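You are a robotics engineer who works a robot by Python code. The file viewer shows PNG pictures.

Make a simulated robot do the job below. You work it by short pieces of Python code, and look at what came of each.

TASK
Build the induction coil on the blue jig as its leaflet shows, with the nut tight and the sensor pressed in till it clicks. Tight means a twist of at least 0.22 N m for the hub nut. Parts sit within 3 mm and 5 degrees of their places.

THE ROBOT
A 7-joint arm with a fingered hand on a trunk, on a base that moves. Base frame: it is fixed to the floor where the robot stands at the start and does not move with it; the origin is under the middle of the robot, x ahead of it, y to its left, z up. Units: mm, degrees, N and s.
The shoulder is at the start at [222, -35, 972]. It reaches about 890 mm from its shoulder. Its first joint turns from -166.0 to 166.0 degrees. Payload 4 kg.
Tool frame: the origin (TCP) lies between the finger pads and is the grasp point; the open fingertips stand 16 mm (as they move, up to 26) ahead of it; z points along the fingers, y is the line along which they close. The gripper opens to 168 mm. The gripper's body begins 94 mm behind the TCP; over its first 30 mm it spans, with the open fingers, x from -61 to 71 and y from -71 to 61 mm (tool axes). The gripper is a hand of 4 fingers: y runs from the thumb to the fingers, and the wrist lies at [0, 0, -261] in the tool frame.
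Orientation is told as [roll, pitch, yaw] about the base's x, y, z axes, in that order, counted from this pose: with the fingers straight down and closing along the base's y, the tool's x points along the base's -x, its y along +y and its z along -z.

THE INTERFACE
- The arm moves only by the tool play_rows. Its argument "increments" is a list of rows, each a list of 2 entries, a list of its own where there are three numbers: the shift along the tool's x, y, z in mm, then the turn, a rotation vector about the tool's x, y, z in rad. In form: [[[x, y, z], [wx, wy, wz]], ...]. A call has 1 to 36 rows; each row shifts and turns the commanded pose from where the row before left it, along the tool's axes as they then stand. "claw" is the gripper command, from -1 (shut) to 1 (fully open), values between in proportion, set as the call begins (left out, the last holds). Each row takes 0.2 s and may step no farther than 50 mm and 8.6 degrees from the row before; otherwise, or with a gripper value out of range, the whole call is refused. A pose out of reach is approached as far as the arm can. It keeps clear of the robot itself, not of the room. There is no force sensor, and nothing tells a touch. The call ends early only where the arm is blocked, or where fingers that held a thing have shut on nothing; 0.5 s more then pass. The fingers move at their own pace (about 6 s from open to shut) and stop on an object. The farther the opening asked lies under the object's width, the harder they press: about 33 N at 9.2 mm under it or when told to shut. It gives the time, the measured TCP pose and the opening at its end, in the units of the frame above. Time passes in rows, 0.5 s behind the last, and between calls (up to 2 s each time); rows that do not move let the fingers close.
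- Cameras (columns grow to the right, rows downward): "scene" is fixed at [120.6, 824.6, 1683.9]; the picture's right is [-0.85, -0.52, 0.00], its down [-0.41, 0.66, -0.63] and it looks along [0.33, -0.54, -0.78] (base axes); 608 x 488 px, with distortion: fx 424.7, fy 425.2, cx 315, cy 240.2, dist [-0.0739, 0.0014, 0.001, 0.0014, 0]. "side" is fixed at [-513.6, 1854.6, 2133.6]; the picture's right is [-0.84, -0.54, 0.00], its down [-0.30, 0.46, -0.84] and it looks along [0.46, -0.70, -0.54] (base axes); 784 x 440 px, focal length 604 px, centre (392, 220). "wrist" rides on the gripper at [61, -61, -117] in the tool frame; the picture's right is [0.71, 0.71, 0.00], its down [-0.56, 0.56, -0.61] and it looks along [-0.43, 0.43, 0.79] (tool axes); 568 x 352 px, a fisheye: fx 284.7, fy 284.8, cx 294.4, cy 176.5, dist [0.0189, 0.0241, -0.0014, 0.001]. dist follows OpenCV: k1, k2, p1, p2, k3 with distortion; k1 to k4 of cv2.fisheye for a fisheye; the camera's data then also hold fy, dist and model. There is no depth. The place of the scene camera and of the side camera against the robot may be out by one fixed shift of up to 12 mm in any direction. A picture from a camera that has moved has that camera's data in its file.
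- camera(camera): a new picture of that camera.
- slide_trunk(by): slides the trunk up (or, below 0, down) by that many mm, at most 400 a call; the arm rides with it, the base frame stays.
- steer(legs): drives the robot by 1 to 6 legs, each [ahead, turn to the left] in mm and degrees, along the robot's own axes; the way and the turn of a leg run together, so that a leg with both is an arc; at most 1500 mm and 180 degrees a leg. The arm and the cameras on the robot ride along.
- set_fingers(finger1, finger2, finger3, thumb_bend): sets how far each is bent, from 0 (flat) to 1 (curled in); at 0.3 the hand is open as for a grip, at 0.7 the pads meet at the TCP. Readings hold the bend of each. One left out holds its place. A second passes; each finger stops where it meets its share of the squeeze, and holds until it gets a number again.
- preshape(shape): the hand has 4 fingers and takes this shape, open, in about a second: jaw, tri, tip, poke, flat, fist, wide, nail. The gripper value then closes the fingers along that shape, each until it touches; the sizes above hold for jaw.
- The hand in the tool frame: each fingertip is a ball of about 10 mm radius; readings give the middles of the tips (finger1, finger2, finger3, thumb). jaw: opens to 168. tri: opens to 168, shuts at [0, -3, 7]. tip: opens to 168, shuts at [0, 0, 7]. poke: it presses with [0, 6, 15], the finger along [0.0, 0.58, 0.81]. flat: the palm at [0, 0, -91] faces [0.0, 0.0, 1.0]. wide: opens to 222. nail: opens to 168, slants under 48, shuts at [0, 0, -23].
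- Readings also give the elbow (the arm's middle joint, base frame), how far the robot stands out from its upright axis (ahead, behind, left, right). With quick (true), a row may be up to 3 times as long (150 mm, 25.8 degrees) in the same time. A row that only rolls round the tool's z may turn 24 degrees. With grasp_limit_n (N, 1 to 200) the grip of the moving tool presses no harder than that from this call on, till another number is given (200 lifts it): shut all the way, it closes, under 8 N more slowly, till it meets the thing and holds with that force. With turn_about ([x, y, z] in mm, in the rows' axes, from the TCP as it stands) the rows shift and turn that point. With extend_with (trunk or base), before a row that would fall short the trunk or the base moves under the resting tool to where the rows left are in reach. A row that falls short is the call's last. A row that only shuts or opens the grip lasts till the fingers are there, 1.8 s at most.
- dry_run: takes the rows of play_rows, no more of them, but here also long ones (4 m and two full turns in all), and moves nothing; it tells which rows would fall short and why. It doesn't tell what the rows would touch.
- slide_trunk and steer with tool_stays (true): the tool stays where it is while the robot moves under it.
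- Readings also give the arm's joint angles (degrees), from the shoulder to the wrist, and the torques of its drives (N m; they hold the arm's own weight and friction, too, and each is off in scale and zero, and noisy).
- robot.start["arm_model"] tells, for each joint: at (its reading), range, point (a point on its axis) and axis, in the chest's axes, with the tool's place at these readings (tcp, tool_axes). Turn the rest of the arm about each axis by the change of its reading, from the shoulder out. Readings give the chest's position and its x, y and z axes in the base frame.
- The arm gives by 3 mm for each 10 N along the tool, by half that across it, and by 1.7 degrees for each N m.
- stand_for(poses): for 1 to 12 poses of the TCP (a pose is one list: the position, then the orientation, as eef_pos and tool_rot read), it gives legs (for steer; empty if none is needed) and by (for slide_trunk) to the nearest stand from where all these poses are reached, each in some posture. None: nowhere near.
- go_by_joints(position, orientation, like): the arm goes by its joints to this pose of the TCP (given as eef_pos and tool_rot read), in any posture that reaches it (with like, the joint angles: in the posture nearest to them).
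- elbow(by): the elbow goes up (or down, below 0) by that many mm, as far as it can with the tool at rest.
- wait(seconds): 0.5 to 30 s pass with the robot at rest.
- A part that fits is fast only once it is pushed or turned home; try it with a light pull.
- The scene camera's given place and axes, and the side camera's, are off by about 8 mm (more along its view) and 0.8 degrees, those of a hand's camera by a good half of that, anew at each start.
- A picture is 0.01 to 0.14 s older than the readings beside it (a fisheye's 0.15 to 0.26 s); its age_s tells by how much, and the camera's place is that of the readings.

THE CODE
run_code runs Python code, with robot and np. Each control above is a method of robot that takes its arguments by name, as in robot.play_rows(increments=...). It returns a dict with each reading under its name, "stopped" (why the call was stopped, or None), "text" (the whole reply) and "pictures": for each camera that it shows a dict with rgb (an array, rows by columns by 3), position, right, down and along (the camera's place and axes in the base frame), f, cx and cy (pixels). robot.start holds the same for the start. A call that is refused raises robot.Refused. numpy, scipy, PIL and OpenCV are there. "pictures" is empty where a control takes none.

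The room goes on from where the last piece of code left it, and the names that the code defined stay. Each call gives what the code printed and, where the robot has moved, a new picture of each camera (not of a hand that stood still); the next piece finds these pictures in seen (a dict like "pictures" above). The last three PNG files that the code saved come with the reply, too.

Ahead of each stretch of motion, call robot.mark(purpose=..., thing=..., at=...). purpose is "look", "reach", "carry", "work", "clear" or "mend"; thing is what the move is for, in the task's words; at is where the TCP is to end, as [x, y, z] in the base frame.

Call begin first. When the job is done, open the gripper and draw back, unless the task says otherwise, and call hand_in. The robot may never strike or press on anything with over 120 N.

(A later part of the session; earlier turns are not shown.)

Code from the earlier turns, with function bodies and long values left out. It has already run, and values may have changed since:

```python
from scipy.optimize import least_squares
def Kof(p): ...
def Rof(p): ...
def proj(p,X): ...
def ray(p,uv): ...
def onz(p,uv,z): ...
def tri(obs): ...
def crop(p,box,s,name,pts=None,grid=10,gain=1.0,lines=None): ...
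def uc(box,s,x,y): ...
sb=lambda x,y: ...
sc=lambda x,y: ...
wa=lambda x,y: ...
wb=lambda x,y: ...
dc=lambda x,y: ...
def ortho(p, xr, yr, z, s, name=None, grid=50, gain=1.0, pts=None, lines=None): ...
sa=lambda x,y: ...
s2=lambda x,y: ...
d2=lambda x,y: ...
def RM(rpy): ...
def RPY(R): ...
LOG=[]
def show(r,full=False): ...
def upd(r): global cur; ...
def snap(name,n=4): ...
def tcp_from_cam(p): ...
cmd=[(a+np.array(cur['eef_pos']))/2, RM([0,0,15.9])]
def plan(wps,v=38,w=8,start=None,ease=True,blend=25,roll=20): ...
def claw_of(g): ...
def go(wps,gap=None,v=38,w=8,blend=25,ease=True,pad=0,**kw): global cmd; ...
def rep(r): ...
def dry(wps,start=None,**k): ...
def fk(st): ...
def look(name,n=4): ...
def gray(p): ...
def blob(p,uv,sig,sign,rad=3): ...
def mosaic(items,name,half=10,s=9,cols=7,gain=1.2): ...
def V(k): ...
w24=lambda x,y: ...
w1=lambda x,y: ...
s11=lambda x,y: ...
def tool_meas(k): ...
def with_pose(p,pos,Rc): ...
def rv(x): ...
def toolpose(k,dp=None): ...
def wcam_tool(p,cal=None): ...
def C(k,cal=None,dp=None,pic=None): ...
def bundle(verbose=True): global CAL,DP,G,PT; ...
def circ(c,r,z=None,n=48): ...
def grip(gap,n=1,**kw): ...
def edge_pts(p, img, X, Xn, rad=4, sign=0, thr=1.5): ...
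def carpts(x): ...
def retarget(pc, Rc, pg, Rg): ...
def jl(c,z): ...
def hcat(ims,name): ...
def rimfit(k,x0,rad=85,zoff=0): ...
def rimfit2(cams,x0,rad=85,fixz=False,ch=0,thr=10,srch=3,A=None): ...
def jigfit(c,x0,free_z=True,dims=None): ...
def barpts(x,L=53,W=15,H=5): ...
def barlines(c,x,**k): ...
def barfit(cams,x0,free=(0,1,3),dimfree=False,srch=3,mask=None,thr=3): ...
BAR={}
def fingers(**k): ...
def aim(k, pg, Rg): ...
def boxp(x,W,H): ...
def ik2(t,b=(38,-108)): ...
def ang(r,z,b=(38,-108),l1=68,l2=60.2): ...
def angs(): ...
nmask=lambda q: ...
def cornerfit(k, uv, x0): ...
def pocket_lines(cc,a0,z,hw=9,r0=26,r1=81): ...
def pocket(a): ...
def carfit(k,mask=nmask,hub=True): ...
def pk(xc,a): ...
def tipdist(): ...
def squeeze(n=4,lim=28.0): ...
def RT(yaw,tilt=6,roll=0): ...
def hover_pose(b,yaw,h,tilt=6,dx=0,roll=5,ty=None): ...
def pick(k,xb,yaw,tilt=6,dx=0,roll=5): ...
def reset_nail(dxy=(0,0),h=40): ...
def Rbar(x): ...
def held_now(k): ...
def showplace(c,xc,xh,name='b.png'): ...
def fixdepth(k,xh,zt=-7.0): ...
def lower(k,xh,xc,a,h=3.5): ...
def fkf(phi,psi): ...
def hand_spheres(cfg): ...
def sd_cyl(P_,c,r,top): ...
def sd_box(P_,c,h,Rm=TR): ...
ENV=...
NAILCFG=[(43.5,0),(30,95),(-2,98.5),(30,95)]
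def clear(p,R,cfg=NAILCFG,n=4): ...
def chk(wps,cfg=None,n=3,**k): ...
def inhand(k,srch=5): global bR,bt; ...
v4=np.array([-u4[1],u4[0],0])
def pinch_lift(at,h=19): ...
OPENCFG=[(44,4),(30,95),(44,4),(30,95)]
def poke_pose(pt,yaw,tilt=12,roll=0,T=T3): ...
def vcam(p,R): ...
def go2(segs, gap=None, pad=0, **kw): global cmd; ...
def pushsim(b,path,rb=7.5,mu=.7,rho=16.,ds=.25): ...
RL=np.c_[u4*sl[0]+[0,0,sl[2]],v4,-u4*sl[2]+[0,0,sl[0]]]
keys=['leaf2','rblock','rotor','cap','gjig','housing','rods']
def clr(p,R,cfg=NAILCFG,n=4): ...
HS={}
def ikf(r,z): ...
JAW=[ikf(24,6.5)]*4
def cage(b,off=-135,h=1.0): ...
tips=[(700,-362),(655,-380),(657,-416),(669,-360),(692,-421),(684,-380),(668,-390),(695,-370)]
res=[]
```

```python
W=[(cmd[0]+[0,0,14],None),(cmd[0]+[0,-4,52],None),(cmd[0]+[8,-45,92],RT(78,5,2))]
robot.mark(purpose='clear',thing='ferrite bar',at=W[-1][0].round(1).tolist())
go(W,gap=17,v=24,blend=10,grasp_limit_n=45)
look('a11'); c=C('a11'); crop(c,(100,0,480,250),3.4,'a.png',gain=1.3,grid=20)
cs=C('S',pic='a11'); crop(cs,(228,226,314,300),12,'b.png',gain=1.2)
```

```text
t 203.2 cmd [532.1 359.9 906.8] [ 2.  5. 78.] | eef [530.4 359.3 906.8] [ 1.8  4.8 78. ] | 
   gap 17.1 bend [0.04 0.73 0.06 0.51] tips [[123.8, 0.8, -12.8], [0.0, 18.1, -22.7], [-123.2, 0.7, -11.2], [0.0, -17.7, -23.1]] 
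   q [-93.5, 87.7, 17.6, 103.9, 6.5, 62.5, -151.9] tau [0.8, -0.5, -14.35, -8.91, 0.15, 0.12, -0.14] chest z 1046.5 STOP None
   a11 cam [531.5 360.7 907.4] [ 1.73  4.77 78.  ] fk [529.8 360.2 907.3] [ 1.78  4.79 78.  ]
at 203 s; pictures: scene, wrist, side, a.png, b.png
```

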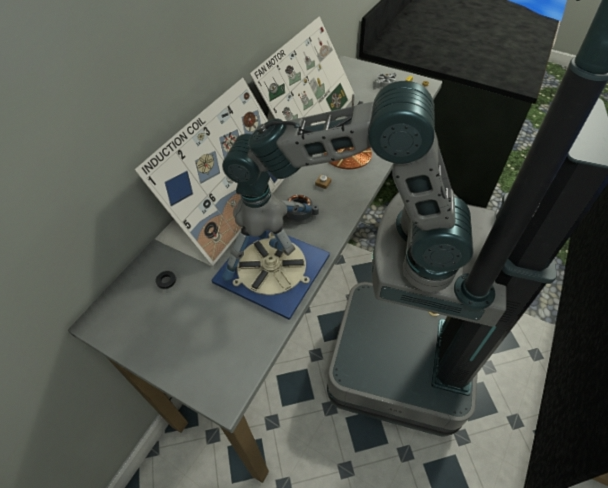

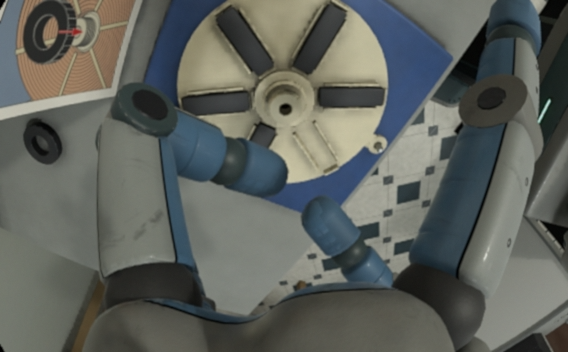

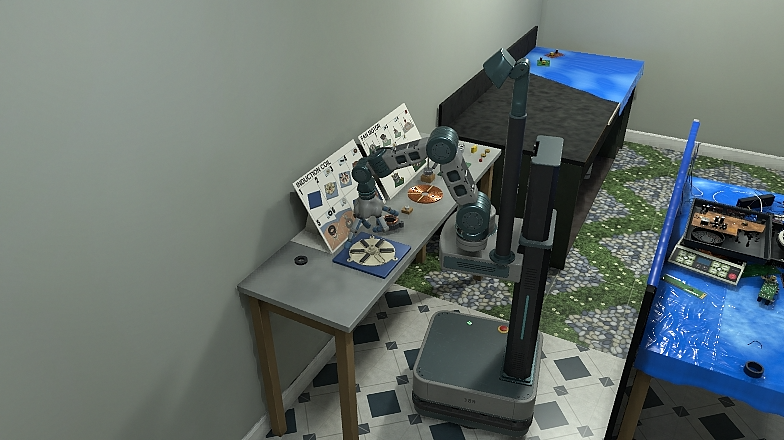

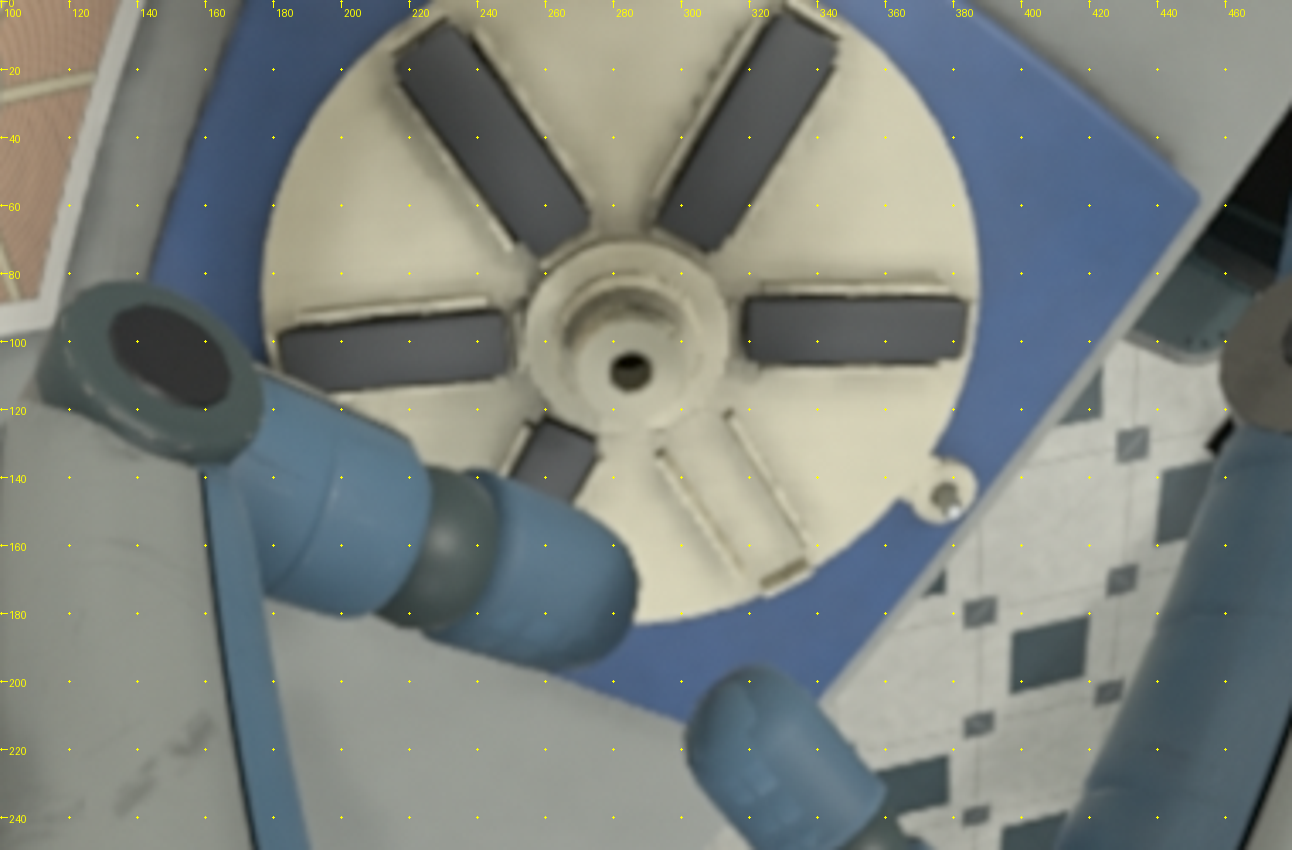

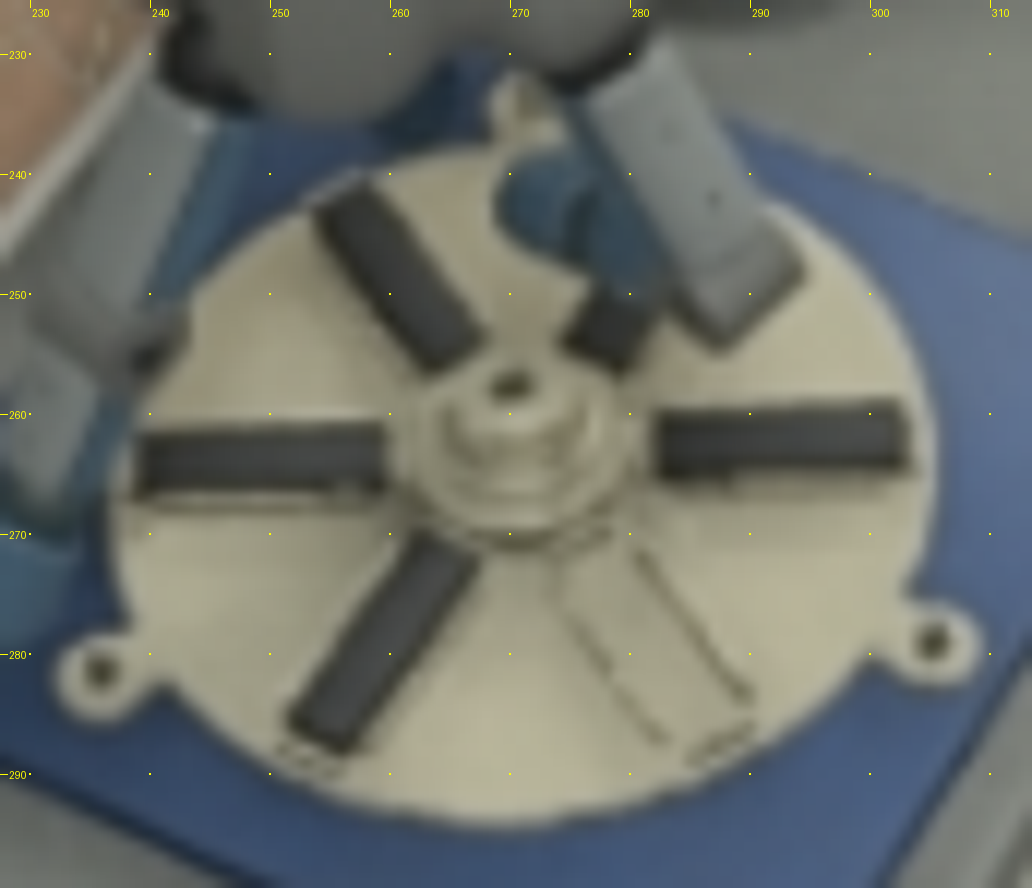

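```python
JAW60=[ikf(50,6.5)]*4
W=[([590,-20,962],[0,0,18]),([668,-310,985],[0,0,-28]),([683,-384,955],[0,0,-32.5]),([683.5,-384.6,905],None)]
d=chk(W,JAW60,v=40,blend=45,n=4); rows,_=plan(W,v=40,blend=45); t=robot.dry_run(increments=rows)['text']; print(t)
assert d>8 and 'every row is in reach' in t
robot.mark(purpose='reach',thing='ferrite bar',at=[683.5,-384.6,818.5])
upd(robot.preshape(shape='jaw'))
go(W,gap=32,v=40,blend=45,pad=1)
look('g1'); c=C('g1'); 
crop(c,(0,0,568,352),2.4,'a.png',lines=barlines(c,np.r_[BAR['F'],0,0],L=52,W=14.8,H=5.5)[:2]+[proj(c,circ([588,-391],38,851.5)),proj(c,circ([646,-251],22,856)),proj(c,np.array([[726,-385,801]])+np.linspace(-53,200,30)[:,None]*v4)],grid=20,gain=1.2)
```

```text
22 [(-12.5, 'leaf1', 'f2dist', 0), (21.5, 'rotor', 'f4tip', 14), (35.7, 'rods', 'f1dist', 21), (38.2, 'leaf2', 'f3tip', 21)]
every row is in reach
fingertips at the last pose, as now bent (base frame): [[577.0, -316.0, 917.0], [692.0, -368.0, 927.0], [786.0, -449.0, 916.0], [672.0, -398.0, 927.0]]
Traceback (most recent call last):
  File "code119", line 5, in <module>
    assert d>8 and 'every row is in reach' in t
           ^^^^^^^^^^^^^^^^^^^^^^^^^^^^^^^^^^^^
AssertionError
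at 203 s; pictures: scene, wrist, side
```

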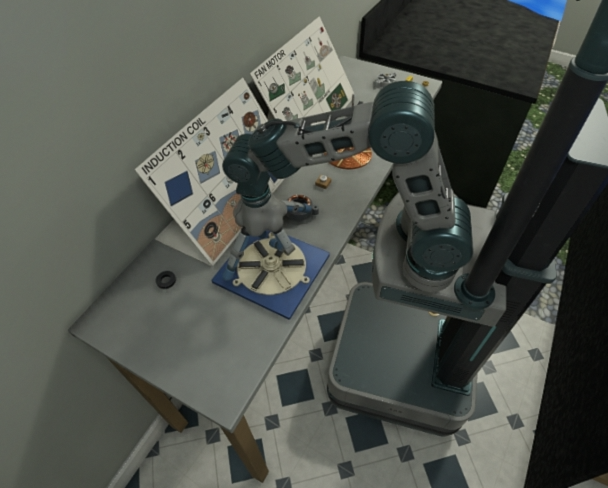

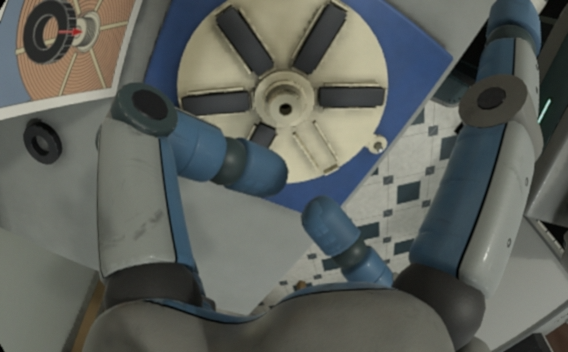

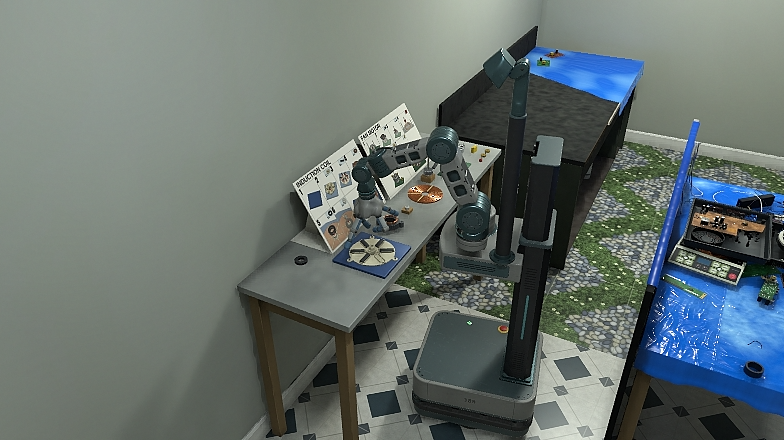

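```python
def mkleaf(mid,half):
    c_=np.array(mid,float)+RL[:,0]*152-RL[:,2]*2; R_=RL.copy()
    return lambda P_:sd_box(P_,c_,np.array([152,half,2.5]),R_)
ENV['leaf1']=mkleaf([682.7,220.3,801],211); ENV['leaf2']=mkleaf(np.array([725.5,-385,801.])+v4*165,218)
d=chk(W,JAW60,v=40,blend=45,n=6)
assert d>8
robot.mark(purpose='reach',thing='ferrite bar',at=[683.5,-384.6,818.5])
upd(robot.preshape(shape='jaw'))
go(W,gap=32,v=40,blend=45,pad=1)
look('g1'); c=C('g1'); 
crop(c,(0,0,568,352),2.4,'a.png',lines=barlines(c,np.r_[BAR['F'],0,0],L=52,W=14.8,H=5.5)[:2]+[proj(c,circ([588,-391],38,851.5)),proj(c,circ([646,-251],22,856)),proj(c,np.array([[726,-385,801]])+np.linspace(-53,200,30)[:,None]*v4)],grid=20,gain=1.2)
```

```text
22 [(21.5, 'rotor', 'f4tip', 14), (35.7, 'rods', 'f1dist', 21), (40.2, 'leaf2', 'f3tip', 21), (42.9, 'housing', 'f1tip', 21), (48.8, 'hub', 'f3tip', 0), (70.1, 'stator', 'f4tip', 3)]
t 208.8 cmd [ 683.5 -384.6  905. ] [  0.    0.  -32.5] | eef [ 682.1 -383.1  904.8] [  0.    0.  -32.4] | 
   gap 31.5 bend [0.63 0.62 0.63 0.62] tips [[25.0, 0.0, 6.4], [0.3, 25.4, 7.1], [-24.7, -0.2, 7.0], [-0.2, -25.0, 7.0]] 
   q [26.9, 47.4, 53.3, 45.5, -0.2, 81.1, -115.7] tau [-0.04, 0.83, -23.66, -9.16, 0.02, -0.18, -0.14] chest z 1045.0 STOP None
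   g1 cam [ 680.6 -382.9  904.3] [  0.01  -0.04 -32.42] fk [ 681.8 -382.7  903.9] [ -0.01  -0.1  -32.51]
at 209 s; pictures: scene, wrist, side, a.png
```

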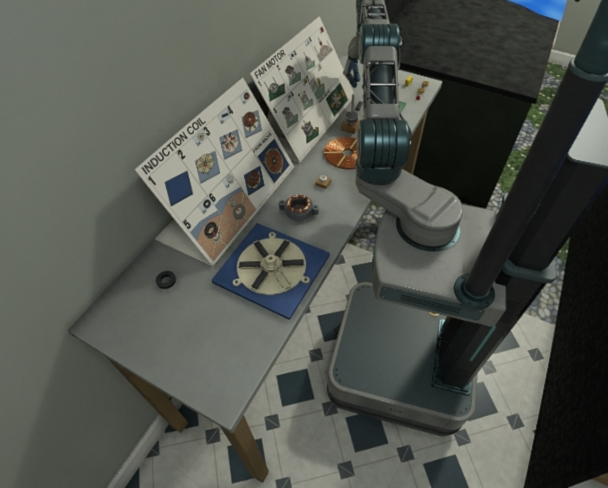

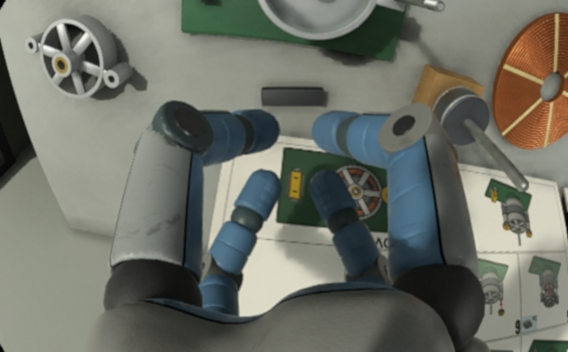

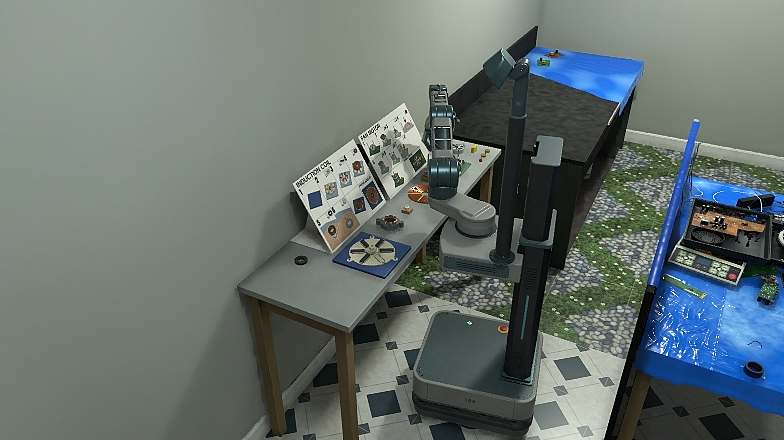

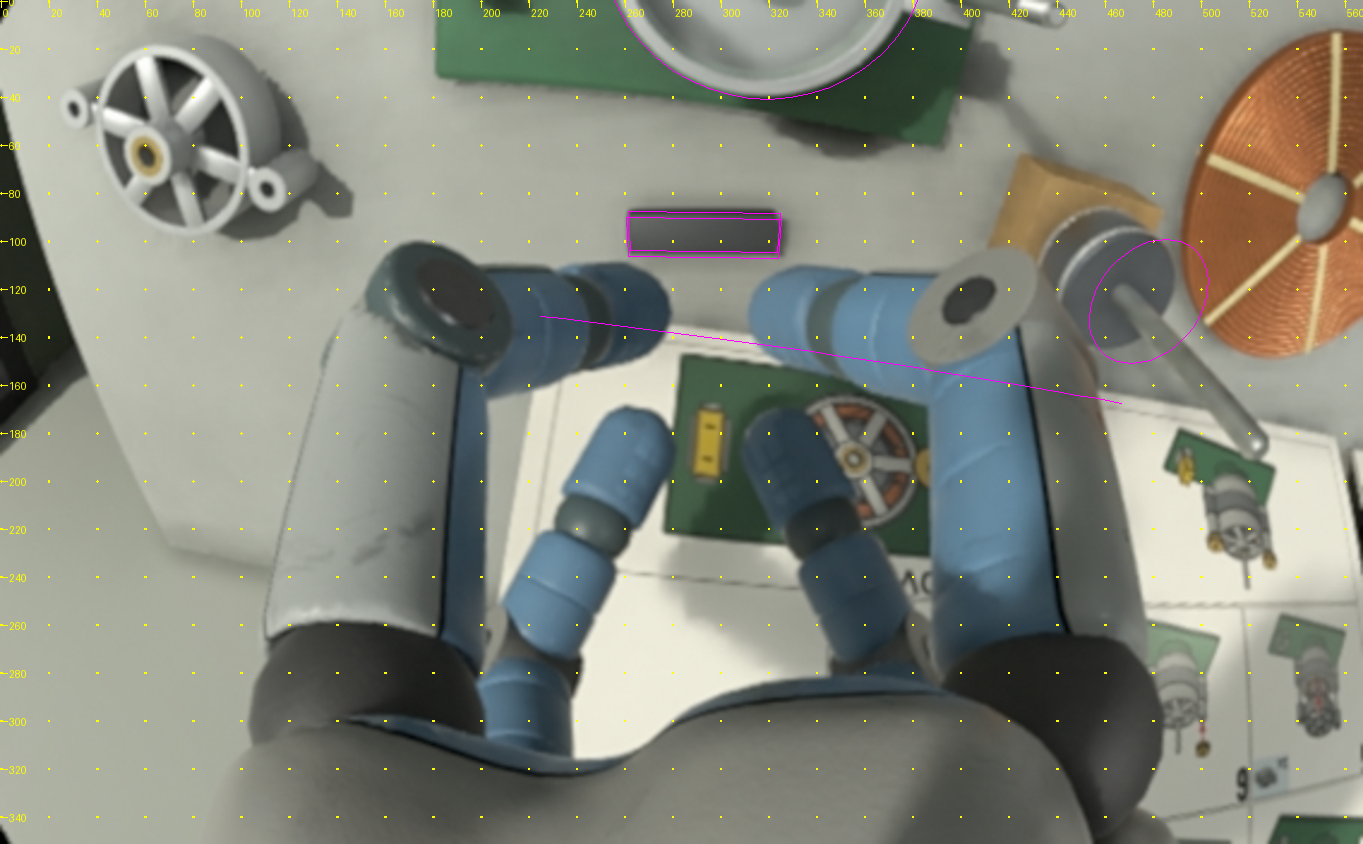

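```python
cs=C('S',pic='a2'); cd=C('D',pic='a2')
xb,n_,e_=barfit([c],BAR['F'],free=(0,1,3),srch=4); print(xb.round(1),n_,e_)
print('shaft top',tri([(c,(522.5,185)),(cs,(352.8,94.6)),(cd,(428,153.8))]))
print('shaft base',tri([(c,(467,121)),(cs,(351.2,114))]))
print('rod top',tri([(c,(438,5)),(cs,(382.3,92))]))
print('leaf',[onz(c,uv,z).round(1) for uv in((280,133.3),(312,137.6),(510,171.5)) for z in(801,804)])
print('jig',[onz(c,uv,812).round(1) for uv in((181,31.5),(392,60))])
print('block',onz(c,(425,64),801).round(1),[onz(c,uv,826).round(1) for uv in((447,73),(484,86))])
print('rotor rim',[onz(c,uv,850).round(1) for uv in((489,112),(441,124),(465,95),(460,144))])
print('housing rim',[np.hypot(*(onz(c,uv,851.5)[:2]-[588,-391])).round(1) for uv in((315,39),(360,24),(275,24))])
print('cap',tri([(c,(60,64)),(cs,(386.5,74.2))]),onz(c,(111,78),826))
```

```text
[ 682.7 -385.2  801.   103.2    0.     0.    52.    14.8    5.5] 56 0.198130988193972
shaft top (array([ 648.89084128, -259.16191421,  925.49263744]), [[-0.2, 2.9], [0.2, -0.2], [0.2, 0.4]])
shaft base (array([ 648.30877966, -259.42647883,  851.569126  ]), [[-0.3, 2.1], [0.4, 0.3]])
rod top (array([ 585.94046612, -346.68157016,  909.43053266]), [[-0.0, 0.5], [0.1, 0.0]])
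leaf [array([ 721.3, -388.3,  801. ]), array([ 719.6, -388.4,  804. ]), array([ 719.1, -359.2,  801. ]), array([ 717.4, -359.8,  804. ]), array([ 700.3, -119.9,  801. ]), array([ 698.9, -123.7,  804. ])]
jig [array([ 643.2, -479.8,  812. ]), array([ 630.3, -319.3,  812. ])]
block [ 626.  -286.1  801. ] [array([ 622.8, -278.5,  826. ]), array([ 620.7, -240.3,  826. ])]
rotor rim [array([ 634.2, -243.7,  850. ]), array([ 656.1, -279.3,  850. ]), array([ 629.2, -271.8,  850. ]), array([ 666.9, -253.6,  850. ])]
housing rim [np.float64(37.0), np.float64(36.1), np.float64(37.4)]
cap (array([ 670.17220362, -577.31065519,  838.04303838]), [[-0.0, -0.1], [-0.0, -0.0]]) [ 683.07330252 -534.82441586  826.        ]
at 209 s; pictures: none, as the robot has not moved
```

```python
BAR['F']=xb[:4].copy()
print('leaf side',[ (lambda d:(c['position']+d*((np.array([720,-385,801.])-c['position'])@RL[:,2])/(d@RL[:,2])).round(1))(ray(c,uv)[0]) for uv in((222,160),(208,235),(557,182))])
ENV['leaf2']=mkleaf(np.array([719.7,-385,801.])+v4*165,218)
ENV['rblock']=lambda P_:sd_box(P_,np.array([648.5,-260,813.5]),np.array([25,25,12.5]))
ENV['rotor']=lambda P_:np.minimum(sd_cyl(P_,[648.5,-260],22,852),sd_cyl(P_,[648.7,-259.5],4,927))
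ENV['cap']=lambda P_:np.minimum(sd_cyl(P_,[670,-577],39,830),sd_cyl(P_,[683,-533],8,827))
ENV['housing']=lambda P_:np.minimum(sd_cyl(P_,[587,-391],38,852),np.minimum(sd_cyl(P_,[584.5,-345],9,852),sd_cyl(P_,[591.5,-438],9,852)))
keys=['leaf2','rblock','rotor','cap','gjig','housing','rods','wall']
res=[]
for x in range(660,790,4):
    for y in range(-520,-320,6):
        if x>705 and y>-450: continue
        best=None
        for yaw in range(-215,10,3):
            for t in (6,9):
                p,R=hover_pose([x,y,801],yaw,0,t,0,7,ty=-18); o=clr(p,R)
                if best is None or o[0][0]>best[0]: best=(o[0][0],x,y,yaw,t,round(float(np.hypot(*((p-261*R[:,2])[:2]-[245,93])))),o)
        res.append(best)
for lim in (665,695,730,900):
    print(lim)
    for r_ in [r for r in sorted(res,reverse=True) if r[5]<lim][:6]: print(r_)
```

```text
leaf side [array([ 740.6, -433.1,  830.4]), array([ 772.7, -431.1,  886. ]), array([693. , -18.9, 801.9])]
665
(7.1, 672, -334, -20, 6, 639, [(7.1, 'gjig', 'f4prox'), (7.7, 'rblock', 'f2dist'), (7.9, 'leaf2', 'f3prox'), (11.9, 'housing', 'f4prox')])
(6.9, 672, -340, -20, 6, 643, [(6.9, 'gjig', 'f4prox'), (8.2, 'leaf2', 'f3prox'), (9.6, 'housing', 'f1prox'), (11.1, 'rblock', 'f2dist')])
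(6.1, 672, -346, -20, 9, 658, [(6.1, 'housing', 'f1prox'), (7.0, 'gjig', 'f4prox'), (7.1, 'leaf2', 'f3prox'), (7.9, 'rods', 'cam')])
(6.0, 676, -346, -23, 6, 649, [(6.0, 'leaf2', 'f3prox'), (6.9, 'gjig', 'f4prox'), (10.0, 'housing', 'f1prox'), (13.4, 'rods', 'cam')])
(5.9, 672, -328, -23, 9, 645, [(5.9, 'gjig', 'f4prox'), (6.7, 'leaf2', 'f3prox'), (7.5, 'rblock', 'f2dist'), (8.1, 'housing', 'f4prox')])
(5.9, 668, -340, -17, 9, 652, [(5.9, 'housing', 'f1prox'), (7.0, 'rblock', 'f2dist'), (7.1, 'gjig', 'f4prox'), (7.6, 'rods', 'f1prox')])
695
(11.1, 708, -478, -167, 9, 694, [(11.1, 'leaf2', 'f1prox'), (11.7, 'cap', 'f2prox'), (20.1, 'gjig', 'f3prox'), (51.7, 'housing', 'f4prox')])
(8.7, 700, -478, -167, 6, 694, [(8.7, 'cap', 'f2prox'), (10.0, 'leaf2', 'f1prox'), (15.0, 'gjig', 'f3prox'), (44.7, 'housing', 'f4prox')])
(8.4, 708, -472, -170, 9, 688, [(8.4, 'leaf2', 'f1prox'), (12.0, 'cap', 'f2prox'), (17.3, 'gjig', 'f3prox'), (50.7, 'rods', 'f3prox')])
(8.1, 704, -472, -173, 9, 684, [(8.1, 'cap', 'f2prox'), (11.1, 'leaf2', 'cam'), (13.1, 'gjig', 'f3prox'), (46.0, 'rods', 'f3prox')])
(7.9, 712, -472, -170, 9, 690, [(7.9, 'leaf2', 'cam'), (14.4, 'cap', 'f2prox'), (21.0, 'gjig', 'f3prox'), (54.3, 'rods', 'f3prox')])
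(7.7, 700, -472, -170, 9, 683, [(7.7, 'cap', 'f2dist'), (7.9, 'leaf2', 'f1prox'), (10.2, 'gjig', 'f3prox'), (43.7, 'rods', 'f3prox')])
730
(14.2, 712, -484, -164, 9, 702, [(14.2, 'leaf2', 'f1prox'), (14.9, 'cap', 'f2prox'), (27.6, 'gjig', 'f3prox'), (53.3, 'housing', 'f4prox')])
(13.3, 708, -484, -164, 6, 704, [(13.3, 'leaf2', 'f1prox'), (13.7, 'cap', 'f2prox'), (25.5, 'gjig', 'f3prox'), (50.3, 'housing', 'f4prox')])
(13.2, 712, -490, -164, 9, 707, [(13.2, 'cap', 'f2prox'), (16.9, 'leaf2', 'cam'), (31.1, 'gjig', 'f3prox'), (54.8, 'housing', 'f4prox')])
(13.1, 716, -484, -164, 9, 705, [(13.1, 'leaf2', 'cam'), (17.8, 'cap', 'f2prox'), (30.9, 'gjig', 'f3prox'), (57.2, 'housing', 'f4prox')])
(13.0, 716, -490, -164, 9, 709, [(13.0, 'cap', 'f3prox'), (13.5, 'leaf2', 'cam'), (34.1, 'gjig', 'f3prox'), (58.7, 'housing', 'f4prox')])
(12.9, 708, -490, -161, 6, 710, [(12.9, 'cap', 'f3prox'), (16.0, 'leaf2', 'f1prox'), (30.8, 'gjig', 'f3prox'), (48.6, 'housing', 'f4prox')])
900
(30.6, 788, -502, -29, 9, 850, [(30.6, 'gjig', 'f1tip'), (33.2, 'cap', 'f4prox'), (33.5, 'leaf2', 'f1prox'), (56.3, 'housing', 'f1tip')])
(30.2, 788, -508, -29, 9, 854, [(30.2, 'gjig', 'f1tip'), (32.8, 'cap', 'f4prox'), (37.2, 'leaf2', 'f1dist'), (59.3, 'housing', 'f1tip')])
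(29.8, 788, -514, -29, 9, 859, [(29.8, 'gjig', 'f1tip'), (32.8, 'cap', 'f4prox'), (40.3, 'leaf2', 'f1dist'), (62.5, 'housing', 'f1tip')])
(29.7, 788, -496, -29, 9, 845, [(29.7, 'leaf2', 'f1prox'), (31.1, 'gjig', 'f1tip'), (34.0, 'cap', 'f4prox'), (53.7, 'housing', 'f1tip')])
(29.6, 788, -520, -32, 9, 863, [(29.6, 'cap', 'f4prox'), (33.0, 'gjig', 'f1tip'), (38.8, 'leaf2', 'f1dist'), (65.5, 'housing', 'f1tip')])
(27.3, 784, -496, -29, 9, 843, [(27.3, 'gjig', 'f1tip'), (29.4, 'leaf2', 'f2prox'), (30.1, 'cap', 'f4prox'), (50.1, 'housing', 'f1tip')])
at 209 s; pictures: none, as the robot has not moved
```

```python
JAW=[ikf(24,6.5)]*4
res=[]
for x in range(668,682,2):
    for y in range(-356,-325,3):
        cc={th:clr(*cage([x,y,th]),JAW)[0] for th in range(122,152,2)}
        nn={(yw,t):clr(*hover_pose([x,y,801],yw,0,t,0,7,ty=-18))[0] for yw in range(-34,-14,2) for t in (7,9)}
        for th,a_ in cc.items():
            for (yw,t),b_ in nn.items(): res.append((min(a_[0],b_[0]),yw+180-th,x,y,th,yw,t,a_,b_))
for sk in (10,16,20,24,28):
    print(sk); 
    for r_ in sorted([r for r in res if r[1]<=sk],reverse=True)[:2]: print('  ',r_)
```

```text
10
   (2.6, 10, 674, -347, 138, -32, 9, (2.6, 'housing', 'f1prox'), (3.0, 'gjig', 'f4dist'))
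   (2.6, 10, 674, -347, 138, -32, 7, (2.6, 'housing', 'f1prox'), (2.6, 'housing', 'f4prox'))
16
   (3.6, 16, 674, -347, 134, -30, 9, (3.6, 'gjig', 'f1dist'), (3.9, 'gjig', 'f4prox'))
   (3.6, 16, 674, -347, 134, -30, 7, (3.6, 'gjig', 'f1dist'), (3.8, 'gjig', 'f4dist'))
20
   (3.9, 20, 674, -344, 130, -30, 9, (3.9, 'gjig', 'f1dist'), (3.9, 'gjig', 'f4prox'))
   (3.9, 20, 674, -344, 130, -30, 7, (3.9, 'gjig', 'f1dist'), (3.9, 'gjig', 'f4dist'))
24
   (4.1, 24, 674, -341, 128, -28, 9, (4.1, 'leaf2', 'f3prox'), (4.3, 'gjig', 'f4prox'))
   (4.1, 24, 674, -341, 128, -28, 7, (4.1, 'leaf2', 'f3prox'), (4.2, 'gjig', 'f4prox'))
28
   (4.4, 28, 674, -335, 124, -28, 9, (4.5, 'leaf2', 'f3prox'), (4.4, 'gjig', 'f4prox'))
   (4.4, 28, 674, -341, 126, -26, 9, (4.4, 'gjig', 'f1dist'), (4.9, 'gjig', 'f4prox'))
at 209 s; pictures: none, as the robot has not moved
```

```python
pg,Rg=cage([xb[0],xb[1],xb[3]],h=14); pg,Rg=aim('g1',pg,Rg)
go([(pg,Rg)],v=20,pad=1)
look('g2'); c=C('g2'); xb,n_,e_=barfit([c],BAR['F'],free=(0,1,3),srch=4); print(xb.round(1),n_,e_)
crop(c,(0,0,568,352),2.4,'a.png',lines=barlines(c,xb[:6],L=52,W=14.8,H=5.5)[:2]+[proj(c,circ([587,-391],38,851.5)),proj(c,circ([648.5,-260],22,851)),proj(c,np.array([[720.5,-385,803]])+np.linspace(-53,200,30)[:,None]*v4)],grid=20,gain=1.2)
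```

```text
t 210.2 cmd [ 684.6 -387.   832.6] [ -0.     0.05 -31.89] | eef [ 682.4 -385.   832.4] [  0.    0.  -31.9] | 
   gap 31.5 bend [0.63 0.62 0.63 0.62] tips [[25.0, 0.0, 6.4], [0.3, 25.4, 7.1], [-24.7, -0.2, 7.0], [-0.2, -25.0, 7.0]] 
   q [25.2, 49.5, 60.0, 49.0, -0.2, 71.0, -116.7] tau [-0.28, 0.36, -23.52, -8.97, 0.02, -0.18, -0.09] chest z 1051.7 STOP None
   g2 cam [ 682.7 -386.2  831.7] [  0.03  -0.   -31.89] fk [ 683.1 -385.2  831.7] [  0.07  -0.03 -31.92]
[ 680.5 -382.7  801.   101.1    0.     0.    52.    14.8    5.5] 39 0.7884727143269222
at 210 s; pictures: scene, wrist, side, a.png
```

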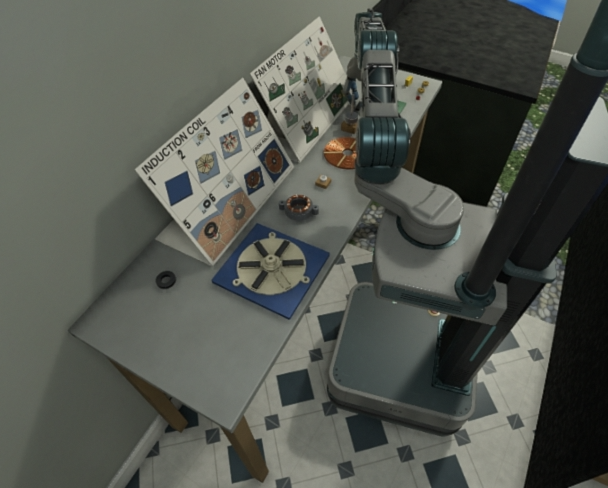

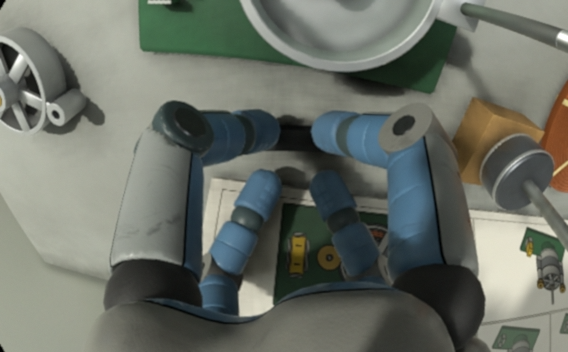

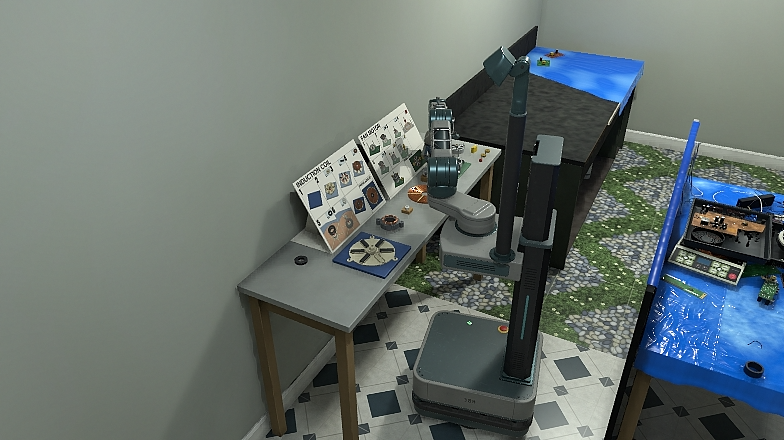

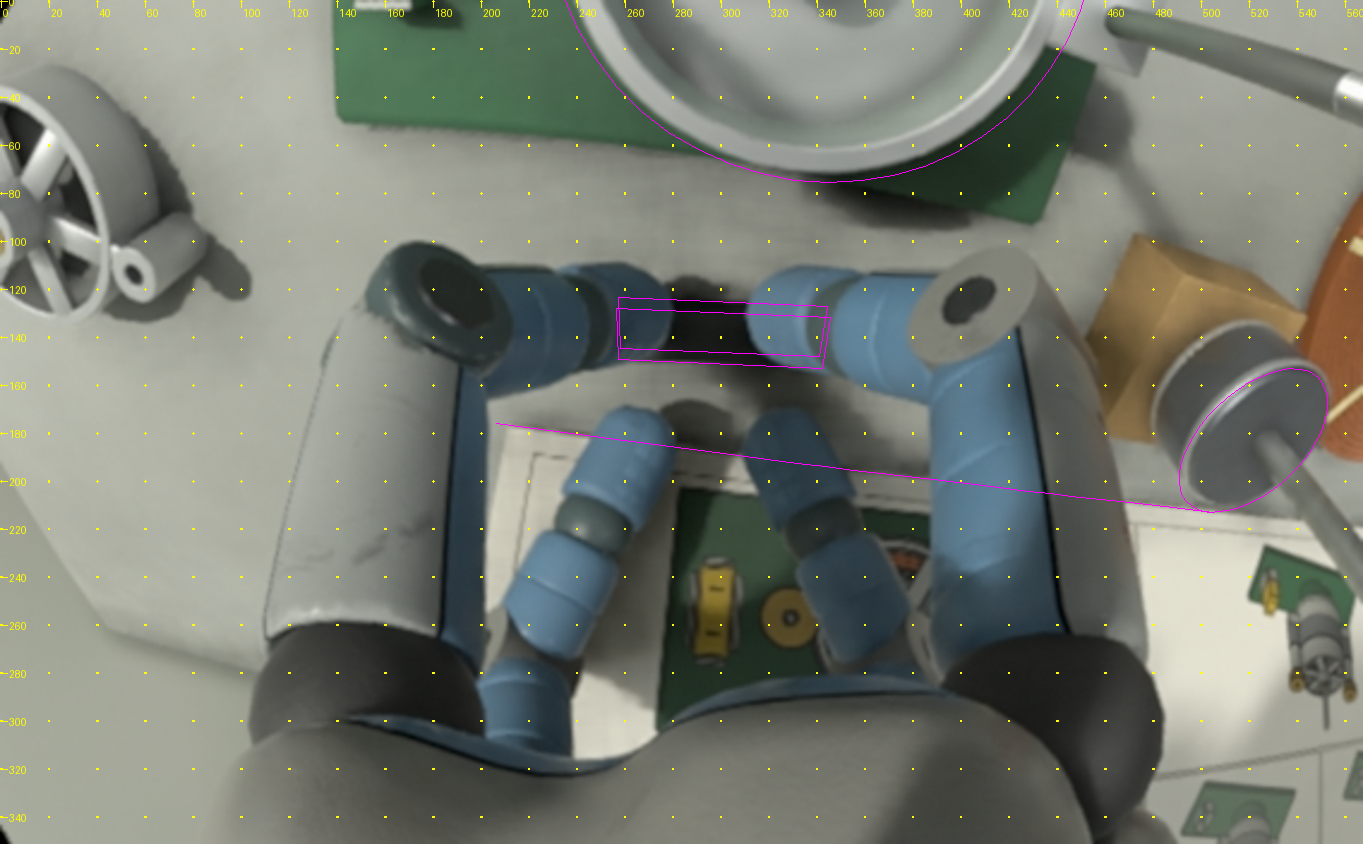

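```python
A_=[aim('g2',*cage(b,h=h)) for b,h in(([682.2,-385,103],.9),([679,-365,112],.9),([674.8,-345,137],.9))]
for w in A_: print(clr(w[0]-(cmd[0]-toolpose('g2')[0]),w[1],JAW))
go(A_[:1],v=7)
grip(21,1,grasp_limit_n=12)
robot.mark(purpose='work',thing='ferrite bar',at=A_[-1][0].round(1).tolist())
go(A_[1:],v=8,w=5,blend=8)
look('g3'); c=C('g3'); xe=np.array([674.8,-345,801,137,0,0])
crop(c,(0,0,568,352),2.4,'a.png',lines=barlines(c,xe,L=52,W=14.8,H=5.5)[:2]+[proj(c,circ([587,-391],38,851.5)),proj(c,circ([648.5,-260],22,851)),proj(c,np.array([[720.5,-385,803]])+np.linspace(-53,200,30)[:,None]*v4)],grid=20,gain=1.5)
```

```text
[(8.6, 'leaf2', 'f3prox'), (10.0, 'housing', 'f1prox'), (12.7, 'gjig', 'f1dist'), (19.6, 'rods', 'cam')]
[(5.9, 'leaf2', 'f3prox'), (8.9, 'gjig', 'f1dist'), (13.0, 'housing', 'f1prox'), (23.2, 'rods', 'cam')]
[(2.6, 'leaf2', 'f3prox'), (4.1, 'gjig', 'f1dist'), (4.2, 'rotor', 'f2prox'), (5.0, 'housing', 'f1prox')]
t 211.2 cmd [ 684.  -386.6  819.4] [ -0.03   0.06 -31.99] | eef [ 682.2 -385.4  818.6] [  0.    0.1 -31.9] | 
   gap 31.5 bend [0.63 0.62 0.63 0.62] tips [[25.0, 0.0, 6.4], [0.3, 25.4, 7.1], [-24.7, -0.2, 7.0], [-0.2, -25.0, 7.0]] 
   q [25.0, 49.8, 61.2, 49.6, -0.1, 69.2, -116.8] tau [0.65, 0.16, -24.36, -9.46, 0.02, -0.13, -0.11] chest z 1051.7 STOP None
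t 212.3 cmd [ 684.  -386.6  819.4] [ -0.03   0.06 -31.99] | eef [ 682.1 -384.8  819.6] [  0.    0.  -31.9] | 
   gap 23.3 bend [0.67 0.68 0.68 0.65] tips [[17.0, 0.0, 5.4], [-0.2, 16.3, 4.9], [-16.0, 0.1, 3.1], [0.2, -16.6, 5.5]] 
   q [24.9, 49.8, 61.0, 49.6, -0.1, 69.3, -116.8] tau [0.68, 0.12, -21.64, -8.17, -0.04, -0.01, -0.07] chest z 1051.8 STOP None
t 214.4 cmd [ 676.6 -346.6  819.4] [-0.03  0.06  2.01] | eef [ 675.6 -345.1  821.4] [-0.2 -0.3  1.8] | 
   gap 22.4 bend [0.67 0.68 0.68 0.65] tips [[17.0, 0.0, 5.4], [-0.2, 16.3, 4.9], [-16.0, 0.1, 3.1], [0.2, -16.6, 5.5]] 
   q [16.0, 59.0, 55.1, 60.2, -0.6, 64.3, -150.3] tau [-0.61, -0.26, -19.11, -6.38, -0.04, 0.45, -0.13] chest z 1050.4 STOP None
   g3 cam [ 676.7 -345.6  820.4] [-0.23 -0.39  1.78] fk [ 675.5 -344.9  820.6] [-0.23 -0.43  1.74]
at 214 s; pictures: scene, wrist, side, a.png
```

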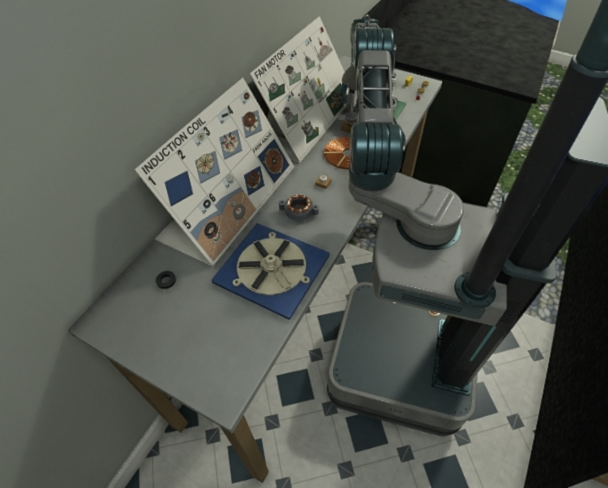

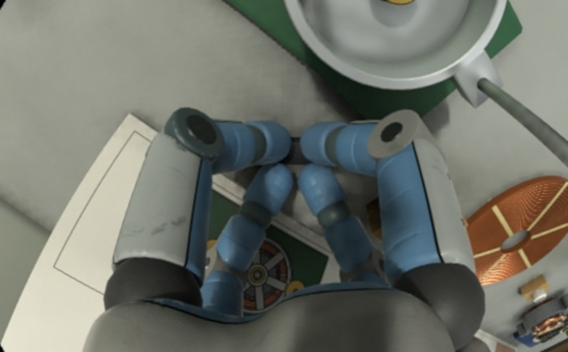

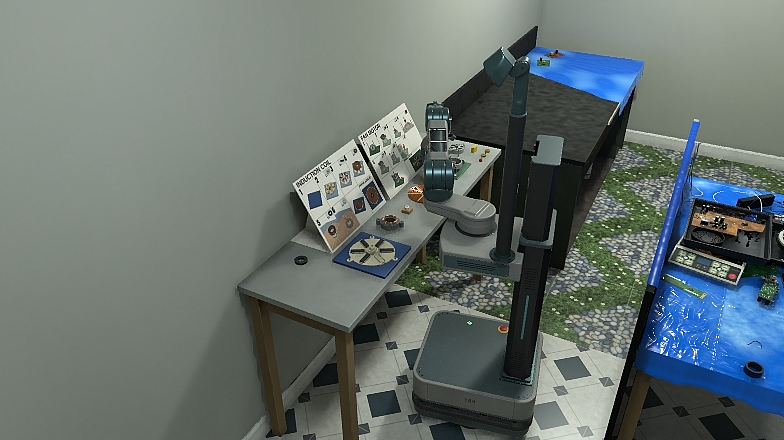

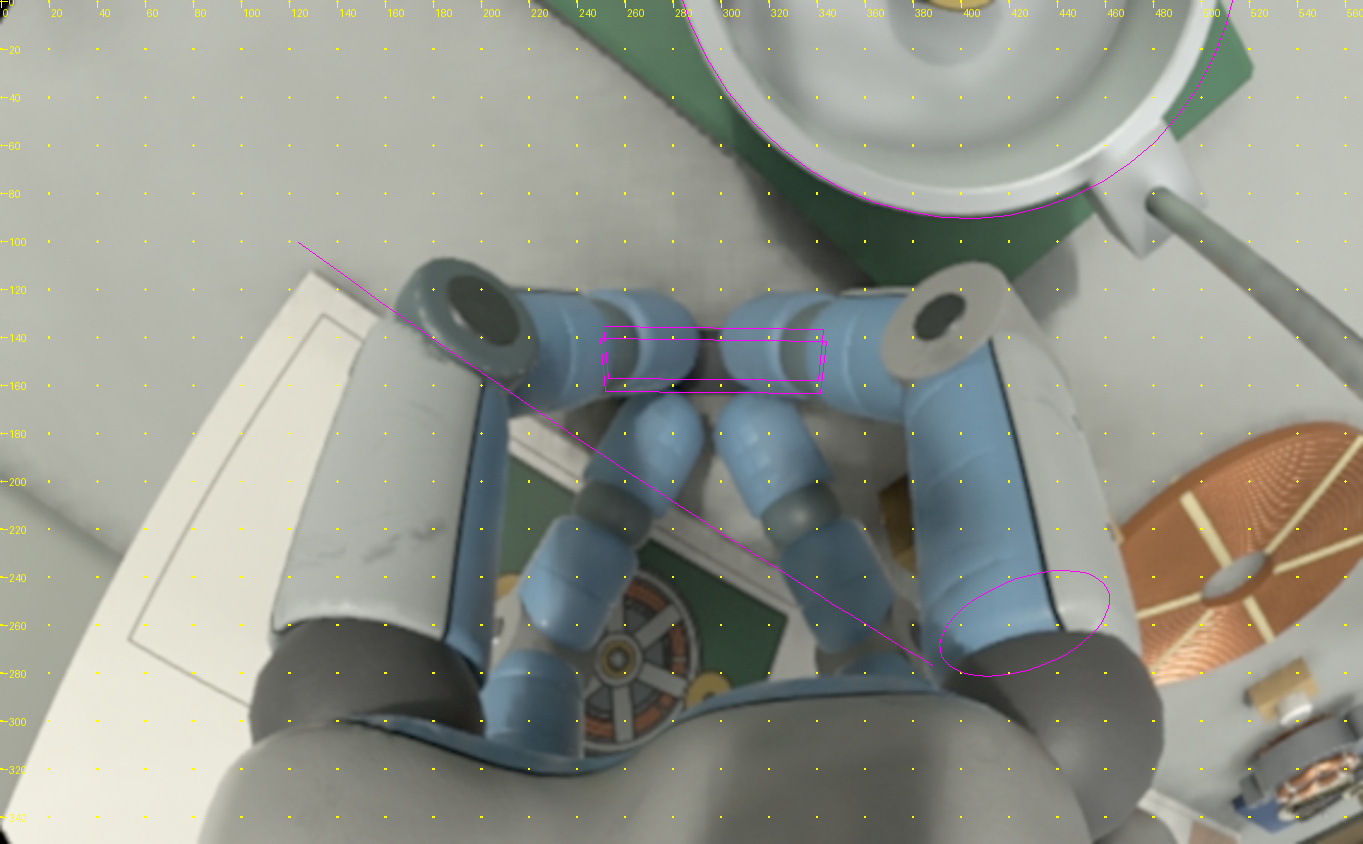

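```python
J17=[ikf(17,5.5)]*4; J23=[ikf(23,6.5)]*4
for b in ([675.5,-345.5,146],[676,-347,146],[676,-349,146]): print(b,clr(*cage(b,h=2),J17),clr(*cage(b,h=6),J23))
# room for the open nail shape
NO=[(44,4),ikf(94,0),(44,4),ikf(94,0)]
for p,yaw in (([665,-345,900],-25),([665,-345,925],-25),([660,-345,935],-25),([660,-345,945],-20)): print(p,yaw,clr(np.array(p,float),RT(yaw,4,3),NO))
for L in LOG:
    t=np.array(L['fingertips'])
    if abs(t[0,0])>115 and abs(t[2,0])>115 and t[1,1]>25: print(L['time_s'],L['finger_gap'],t.round(1).tolist())
```

```text
[675.5, -345.5, 146] [(2.4, 'housing', 'f1prox'), (4.4, 'rotor', 'f2prox'), (5.9, 'leaf2', 'f3prox'), (10.7, 'gjig', 'f1dist')] [(4.0, 'housing', 'f1dist'), (5.5, 'leaf2', 'f3prox'), (5.5, 'rotor', 'f2prox'), (8.6, 'gjig', 'f1tip')]
[676, -347, 146] [(1.9, 'housing', 'f1prox'), (5.6, 'leaf2', 'f3prox'), (5.7, 'rotor', 'f2prox'), (11.0, 'gjig', 'f1dist')] [(3.5, 'housing', 'f1dist'), (5.2, 'leaf2', 'f3prox'), (6.4, 'rotor', 'f2prox'), (8.9, 'gjig', 'f1tip')]
[676, -349, 146] [(0.9, 'housing', 'f1prox'), (5.7, 'leaf2', 'f3prox'), (7.3, 'rotor', 'f2prox'), (10.9, 'gjig', 'f1dist')] [(2.4, 'housing', 'f1dist'), (5.3, 'leaf2', 'f3prox'), (7.7, 'rotor', 'f2prox'), (8.8, 'gjig', 'f1tip')]
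[665, -345, 900] -25 [(-7.6, 'leaf2', 'f3tip'), (20.8, 'rods', 'f4tip'), (36.6, 'housing', 'f4tip'), (41.9, 'rotor', 'f2dist')]
[665, -345, 925] -25 [(4.9, 'leaf2', 'f3tip'), (21.9, 'rods', 'f4tip'), (42.8, 'rotor', 'f2tip'), (60.5, 'housing', 'f4tip')]
[660, -345, 935] -25 [(14.2, 'leaf2', 'f3tip'), (21.7, 'rods', 'f4tip'), (39.5, 'rotor', 'f2tip'), (69.6, 'housing', 'f4tip')]
[660, -345, 945] -20 [(14.9, 'leaf2', 'f3tip'), (33.3, 'rods', 'f4tip'), (36.4, 'rotor', 'f2tip'), (80.9, 'housing', 'f4tip')]
20.9 167.2 [[119.3, 0.4, -8.9], [0.0, 92.0, 7.5], [-121.1, 0.3, -10.2], [-0.6, -93.1, 7.0]]
29.5 115.7 [[123.8, -0.1, -13.4], [-0.6, 29.8, 1.9], [-123.8, -0.7, -12.6], [0.1, -36.7, 7.3]]
30.8 114.4 [[123.8, -0.1, -13.4], [-0.1, 29.5, 5.4], [-123.8, -0.7, -12.6], [0.0, -30.3, 7.1]]
31.9 114.0 [[123.8, -0.1, -13.4], [0.2, 30.6, 6.6], [-123.8, -0.7, -12.6], [-0.6, -29.7, 6.8]]
32.7 113.5 [[123.8, -0.1, -13.4], [0.7, 27.4, 7.4], [-123.8, -0.7, -12.6], [0.2, -27.8, 8.3]]
33.8 113.3 [[123.8, -0.1, -13.4], [0.0, 26.1, 8.4], [-123.8, -0.7, -12.6], [0.3, -27.2, 7.9]]
38.5 114.1 [[123.8, -0.1, -13.4], [-0.3, 31.3, 7.1], [-123.8, -0.7, -12.6], [0.2, -31.0, 6.7]]
39.8 114.1 [[123.8, -0.1, -13.4], [0.0, 30.3, 6.9], [-123.8, -0.7, -12.6], [0.2, -31.0, 6.7]]
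40.9 114.1 [[123.8, -0.1, -13.4], [0.0, 30.3, 6.9], [-123.8, -0.7, -12.6], [0.2, -31.0, 6.7]]
42.3 114.1 [[123.8, -0.1, -13.4], [0.0, 30.3, 6.9], [-123.8, -0.7, -12.6], [0.2, -31.0, 6.7]]
43.5 112.8 [[123.8, -0.1, -13.4], [0.4, 25.7, 7.9], [-123.8, -0.7, -12.6], [0.0, -24.0, 9.9]]
47.9 114.1 [[123.8, -0.1, -13.4], [-0.2, 28.0, 9.1], [-123.8, -0.7, -12.6], [0.3, -30.2, 5.7]]
48.8 168.2 [[123.8, -0.1, -13.4], [-0.1, 91.2, 6.4], [-123.8, -0.7, -12.6], [0.4, -92.1, 8.3]]
at 214 s; pictures: none, as the robot has not moved
```

```python
pg,Rg=aim('g3',np.array([676.5,-345,820.8]),RM([0,0,10.5])); Rg=RM([0,0,10.7])
go([(pg,Rg)],w=4)
W=[(cmd[0]+[0,0,12],None),(cmd[0]+[-3,0,55],None),([661,-346,940],RT(-22,4,3))]
print(chk(W,J23,v=22,blend=10))
robot.mark(purpose='reach',thing='ferrite bar',at=[676,-345,790])
go(W,gap=29,v=22,blend=10,grasp_limit_n=45)
look('g4'); c=C('g4'); xb,n_,e_=barfit([c],[676.5,-345,801,145.5],free=(0,1,3),srch=6); print(xb.round(1),n_,e_)
crop(c,(0,0,568,352),2.4,'a.png',lines=barlines(c,xb[:6],L=52,W=14.8,H=5.5)[:2]+[proj(c,circ([587,-391],38,851.5)),proj(c,circ([648.5,-260],22,851)),proj(c,np.array([[720.5,-385,803]])+np.linspace(-53,200,30)[:,None]*v4)],grid=20,gain=1.2)
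```

```text
t 215.5 cmd [ 677.2 -346.5  819.5] [ 0.   0.  10.7] | eef [ 675.8 -344.2  819.7] [-0.1 -0.2 10.7] | 
   gap 22.5 bend [0.67 0.68 0.68 0.65] tips [[17.0, 0.0, 5.4], [-0.2, 16.3, 4.9], [-16.0, 0.1, 3.1], [0.2, -16.6, 5.5]] 
   q [16.5, 58.1, 54.8, 60.8, -0.4, 64.2, -159.1] tau [0.78, 0.35, -20.22, -7.08, -0.11, -0.41, -0.15] chest z 1050.4 STOP None
8 [(8.3, 'leaf2', 'f3prox', 0), (9.0, 'housing', 'f1dist', 0), (12.4, 'rotor', 'f2dist', 0)]
8.3
t 217.7 cmd [ 661. -346.  940.] [  3.   4. -22.] | eef [ 658.4 -343.6  940.8] [  3.1   3.8 -22. ] | 
   gap 29.0 bend [0.63 0.63 0.64 0.63] tips [[23.4, -0.4, 7.5], [0.3, 23.8, 6.6], [-22.8, 0.1, 5.8], [-0.5, -24.1, 6.8]] 
   q [24.3, 51.0, 46.7, 51.4, -2.7, 86.8, -124.7] tau [0.21, 1.05, -22.16, -8.93, 0.02, -0.04, -0.14] chest z 1050.4 STOP None
   g4 cam [ 658.5 -345.1  940.4] [  3.07   3.86 -21.99] fk [ 658.1 -343.4  939.6] [  3.11   3.8  -21.92]
[ 677.5 -345.3  801.   145.1    0.     0.    52.    14.8    5.5] 53 3.6998802383459375
at 218 s; pictures: scene, wrist, side, a.png
```

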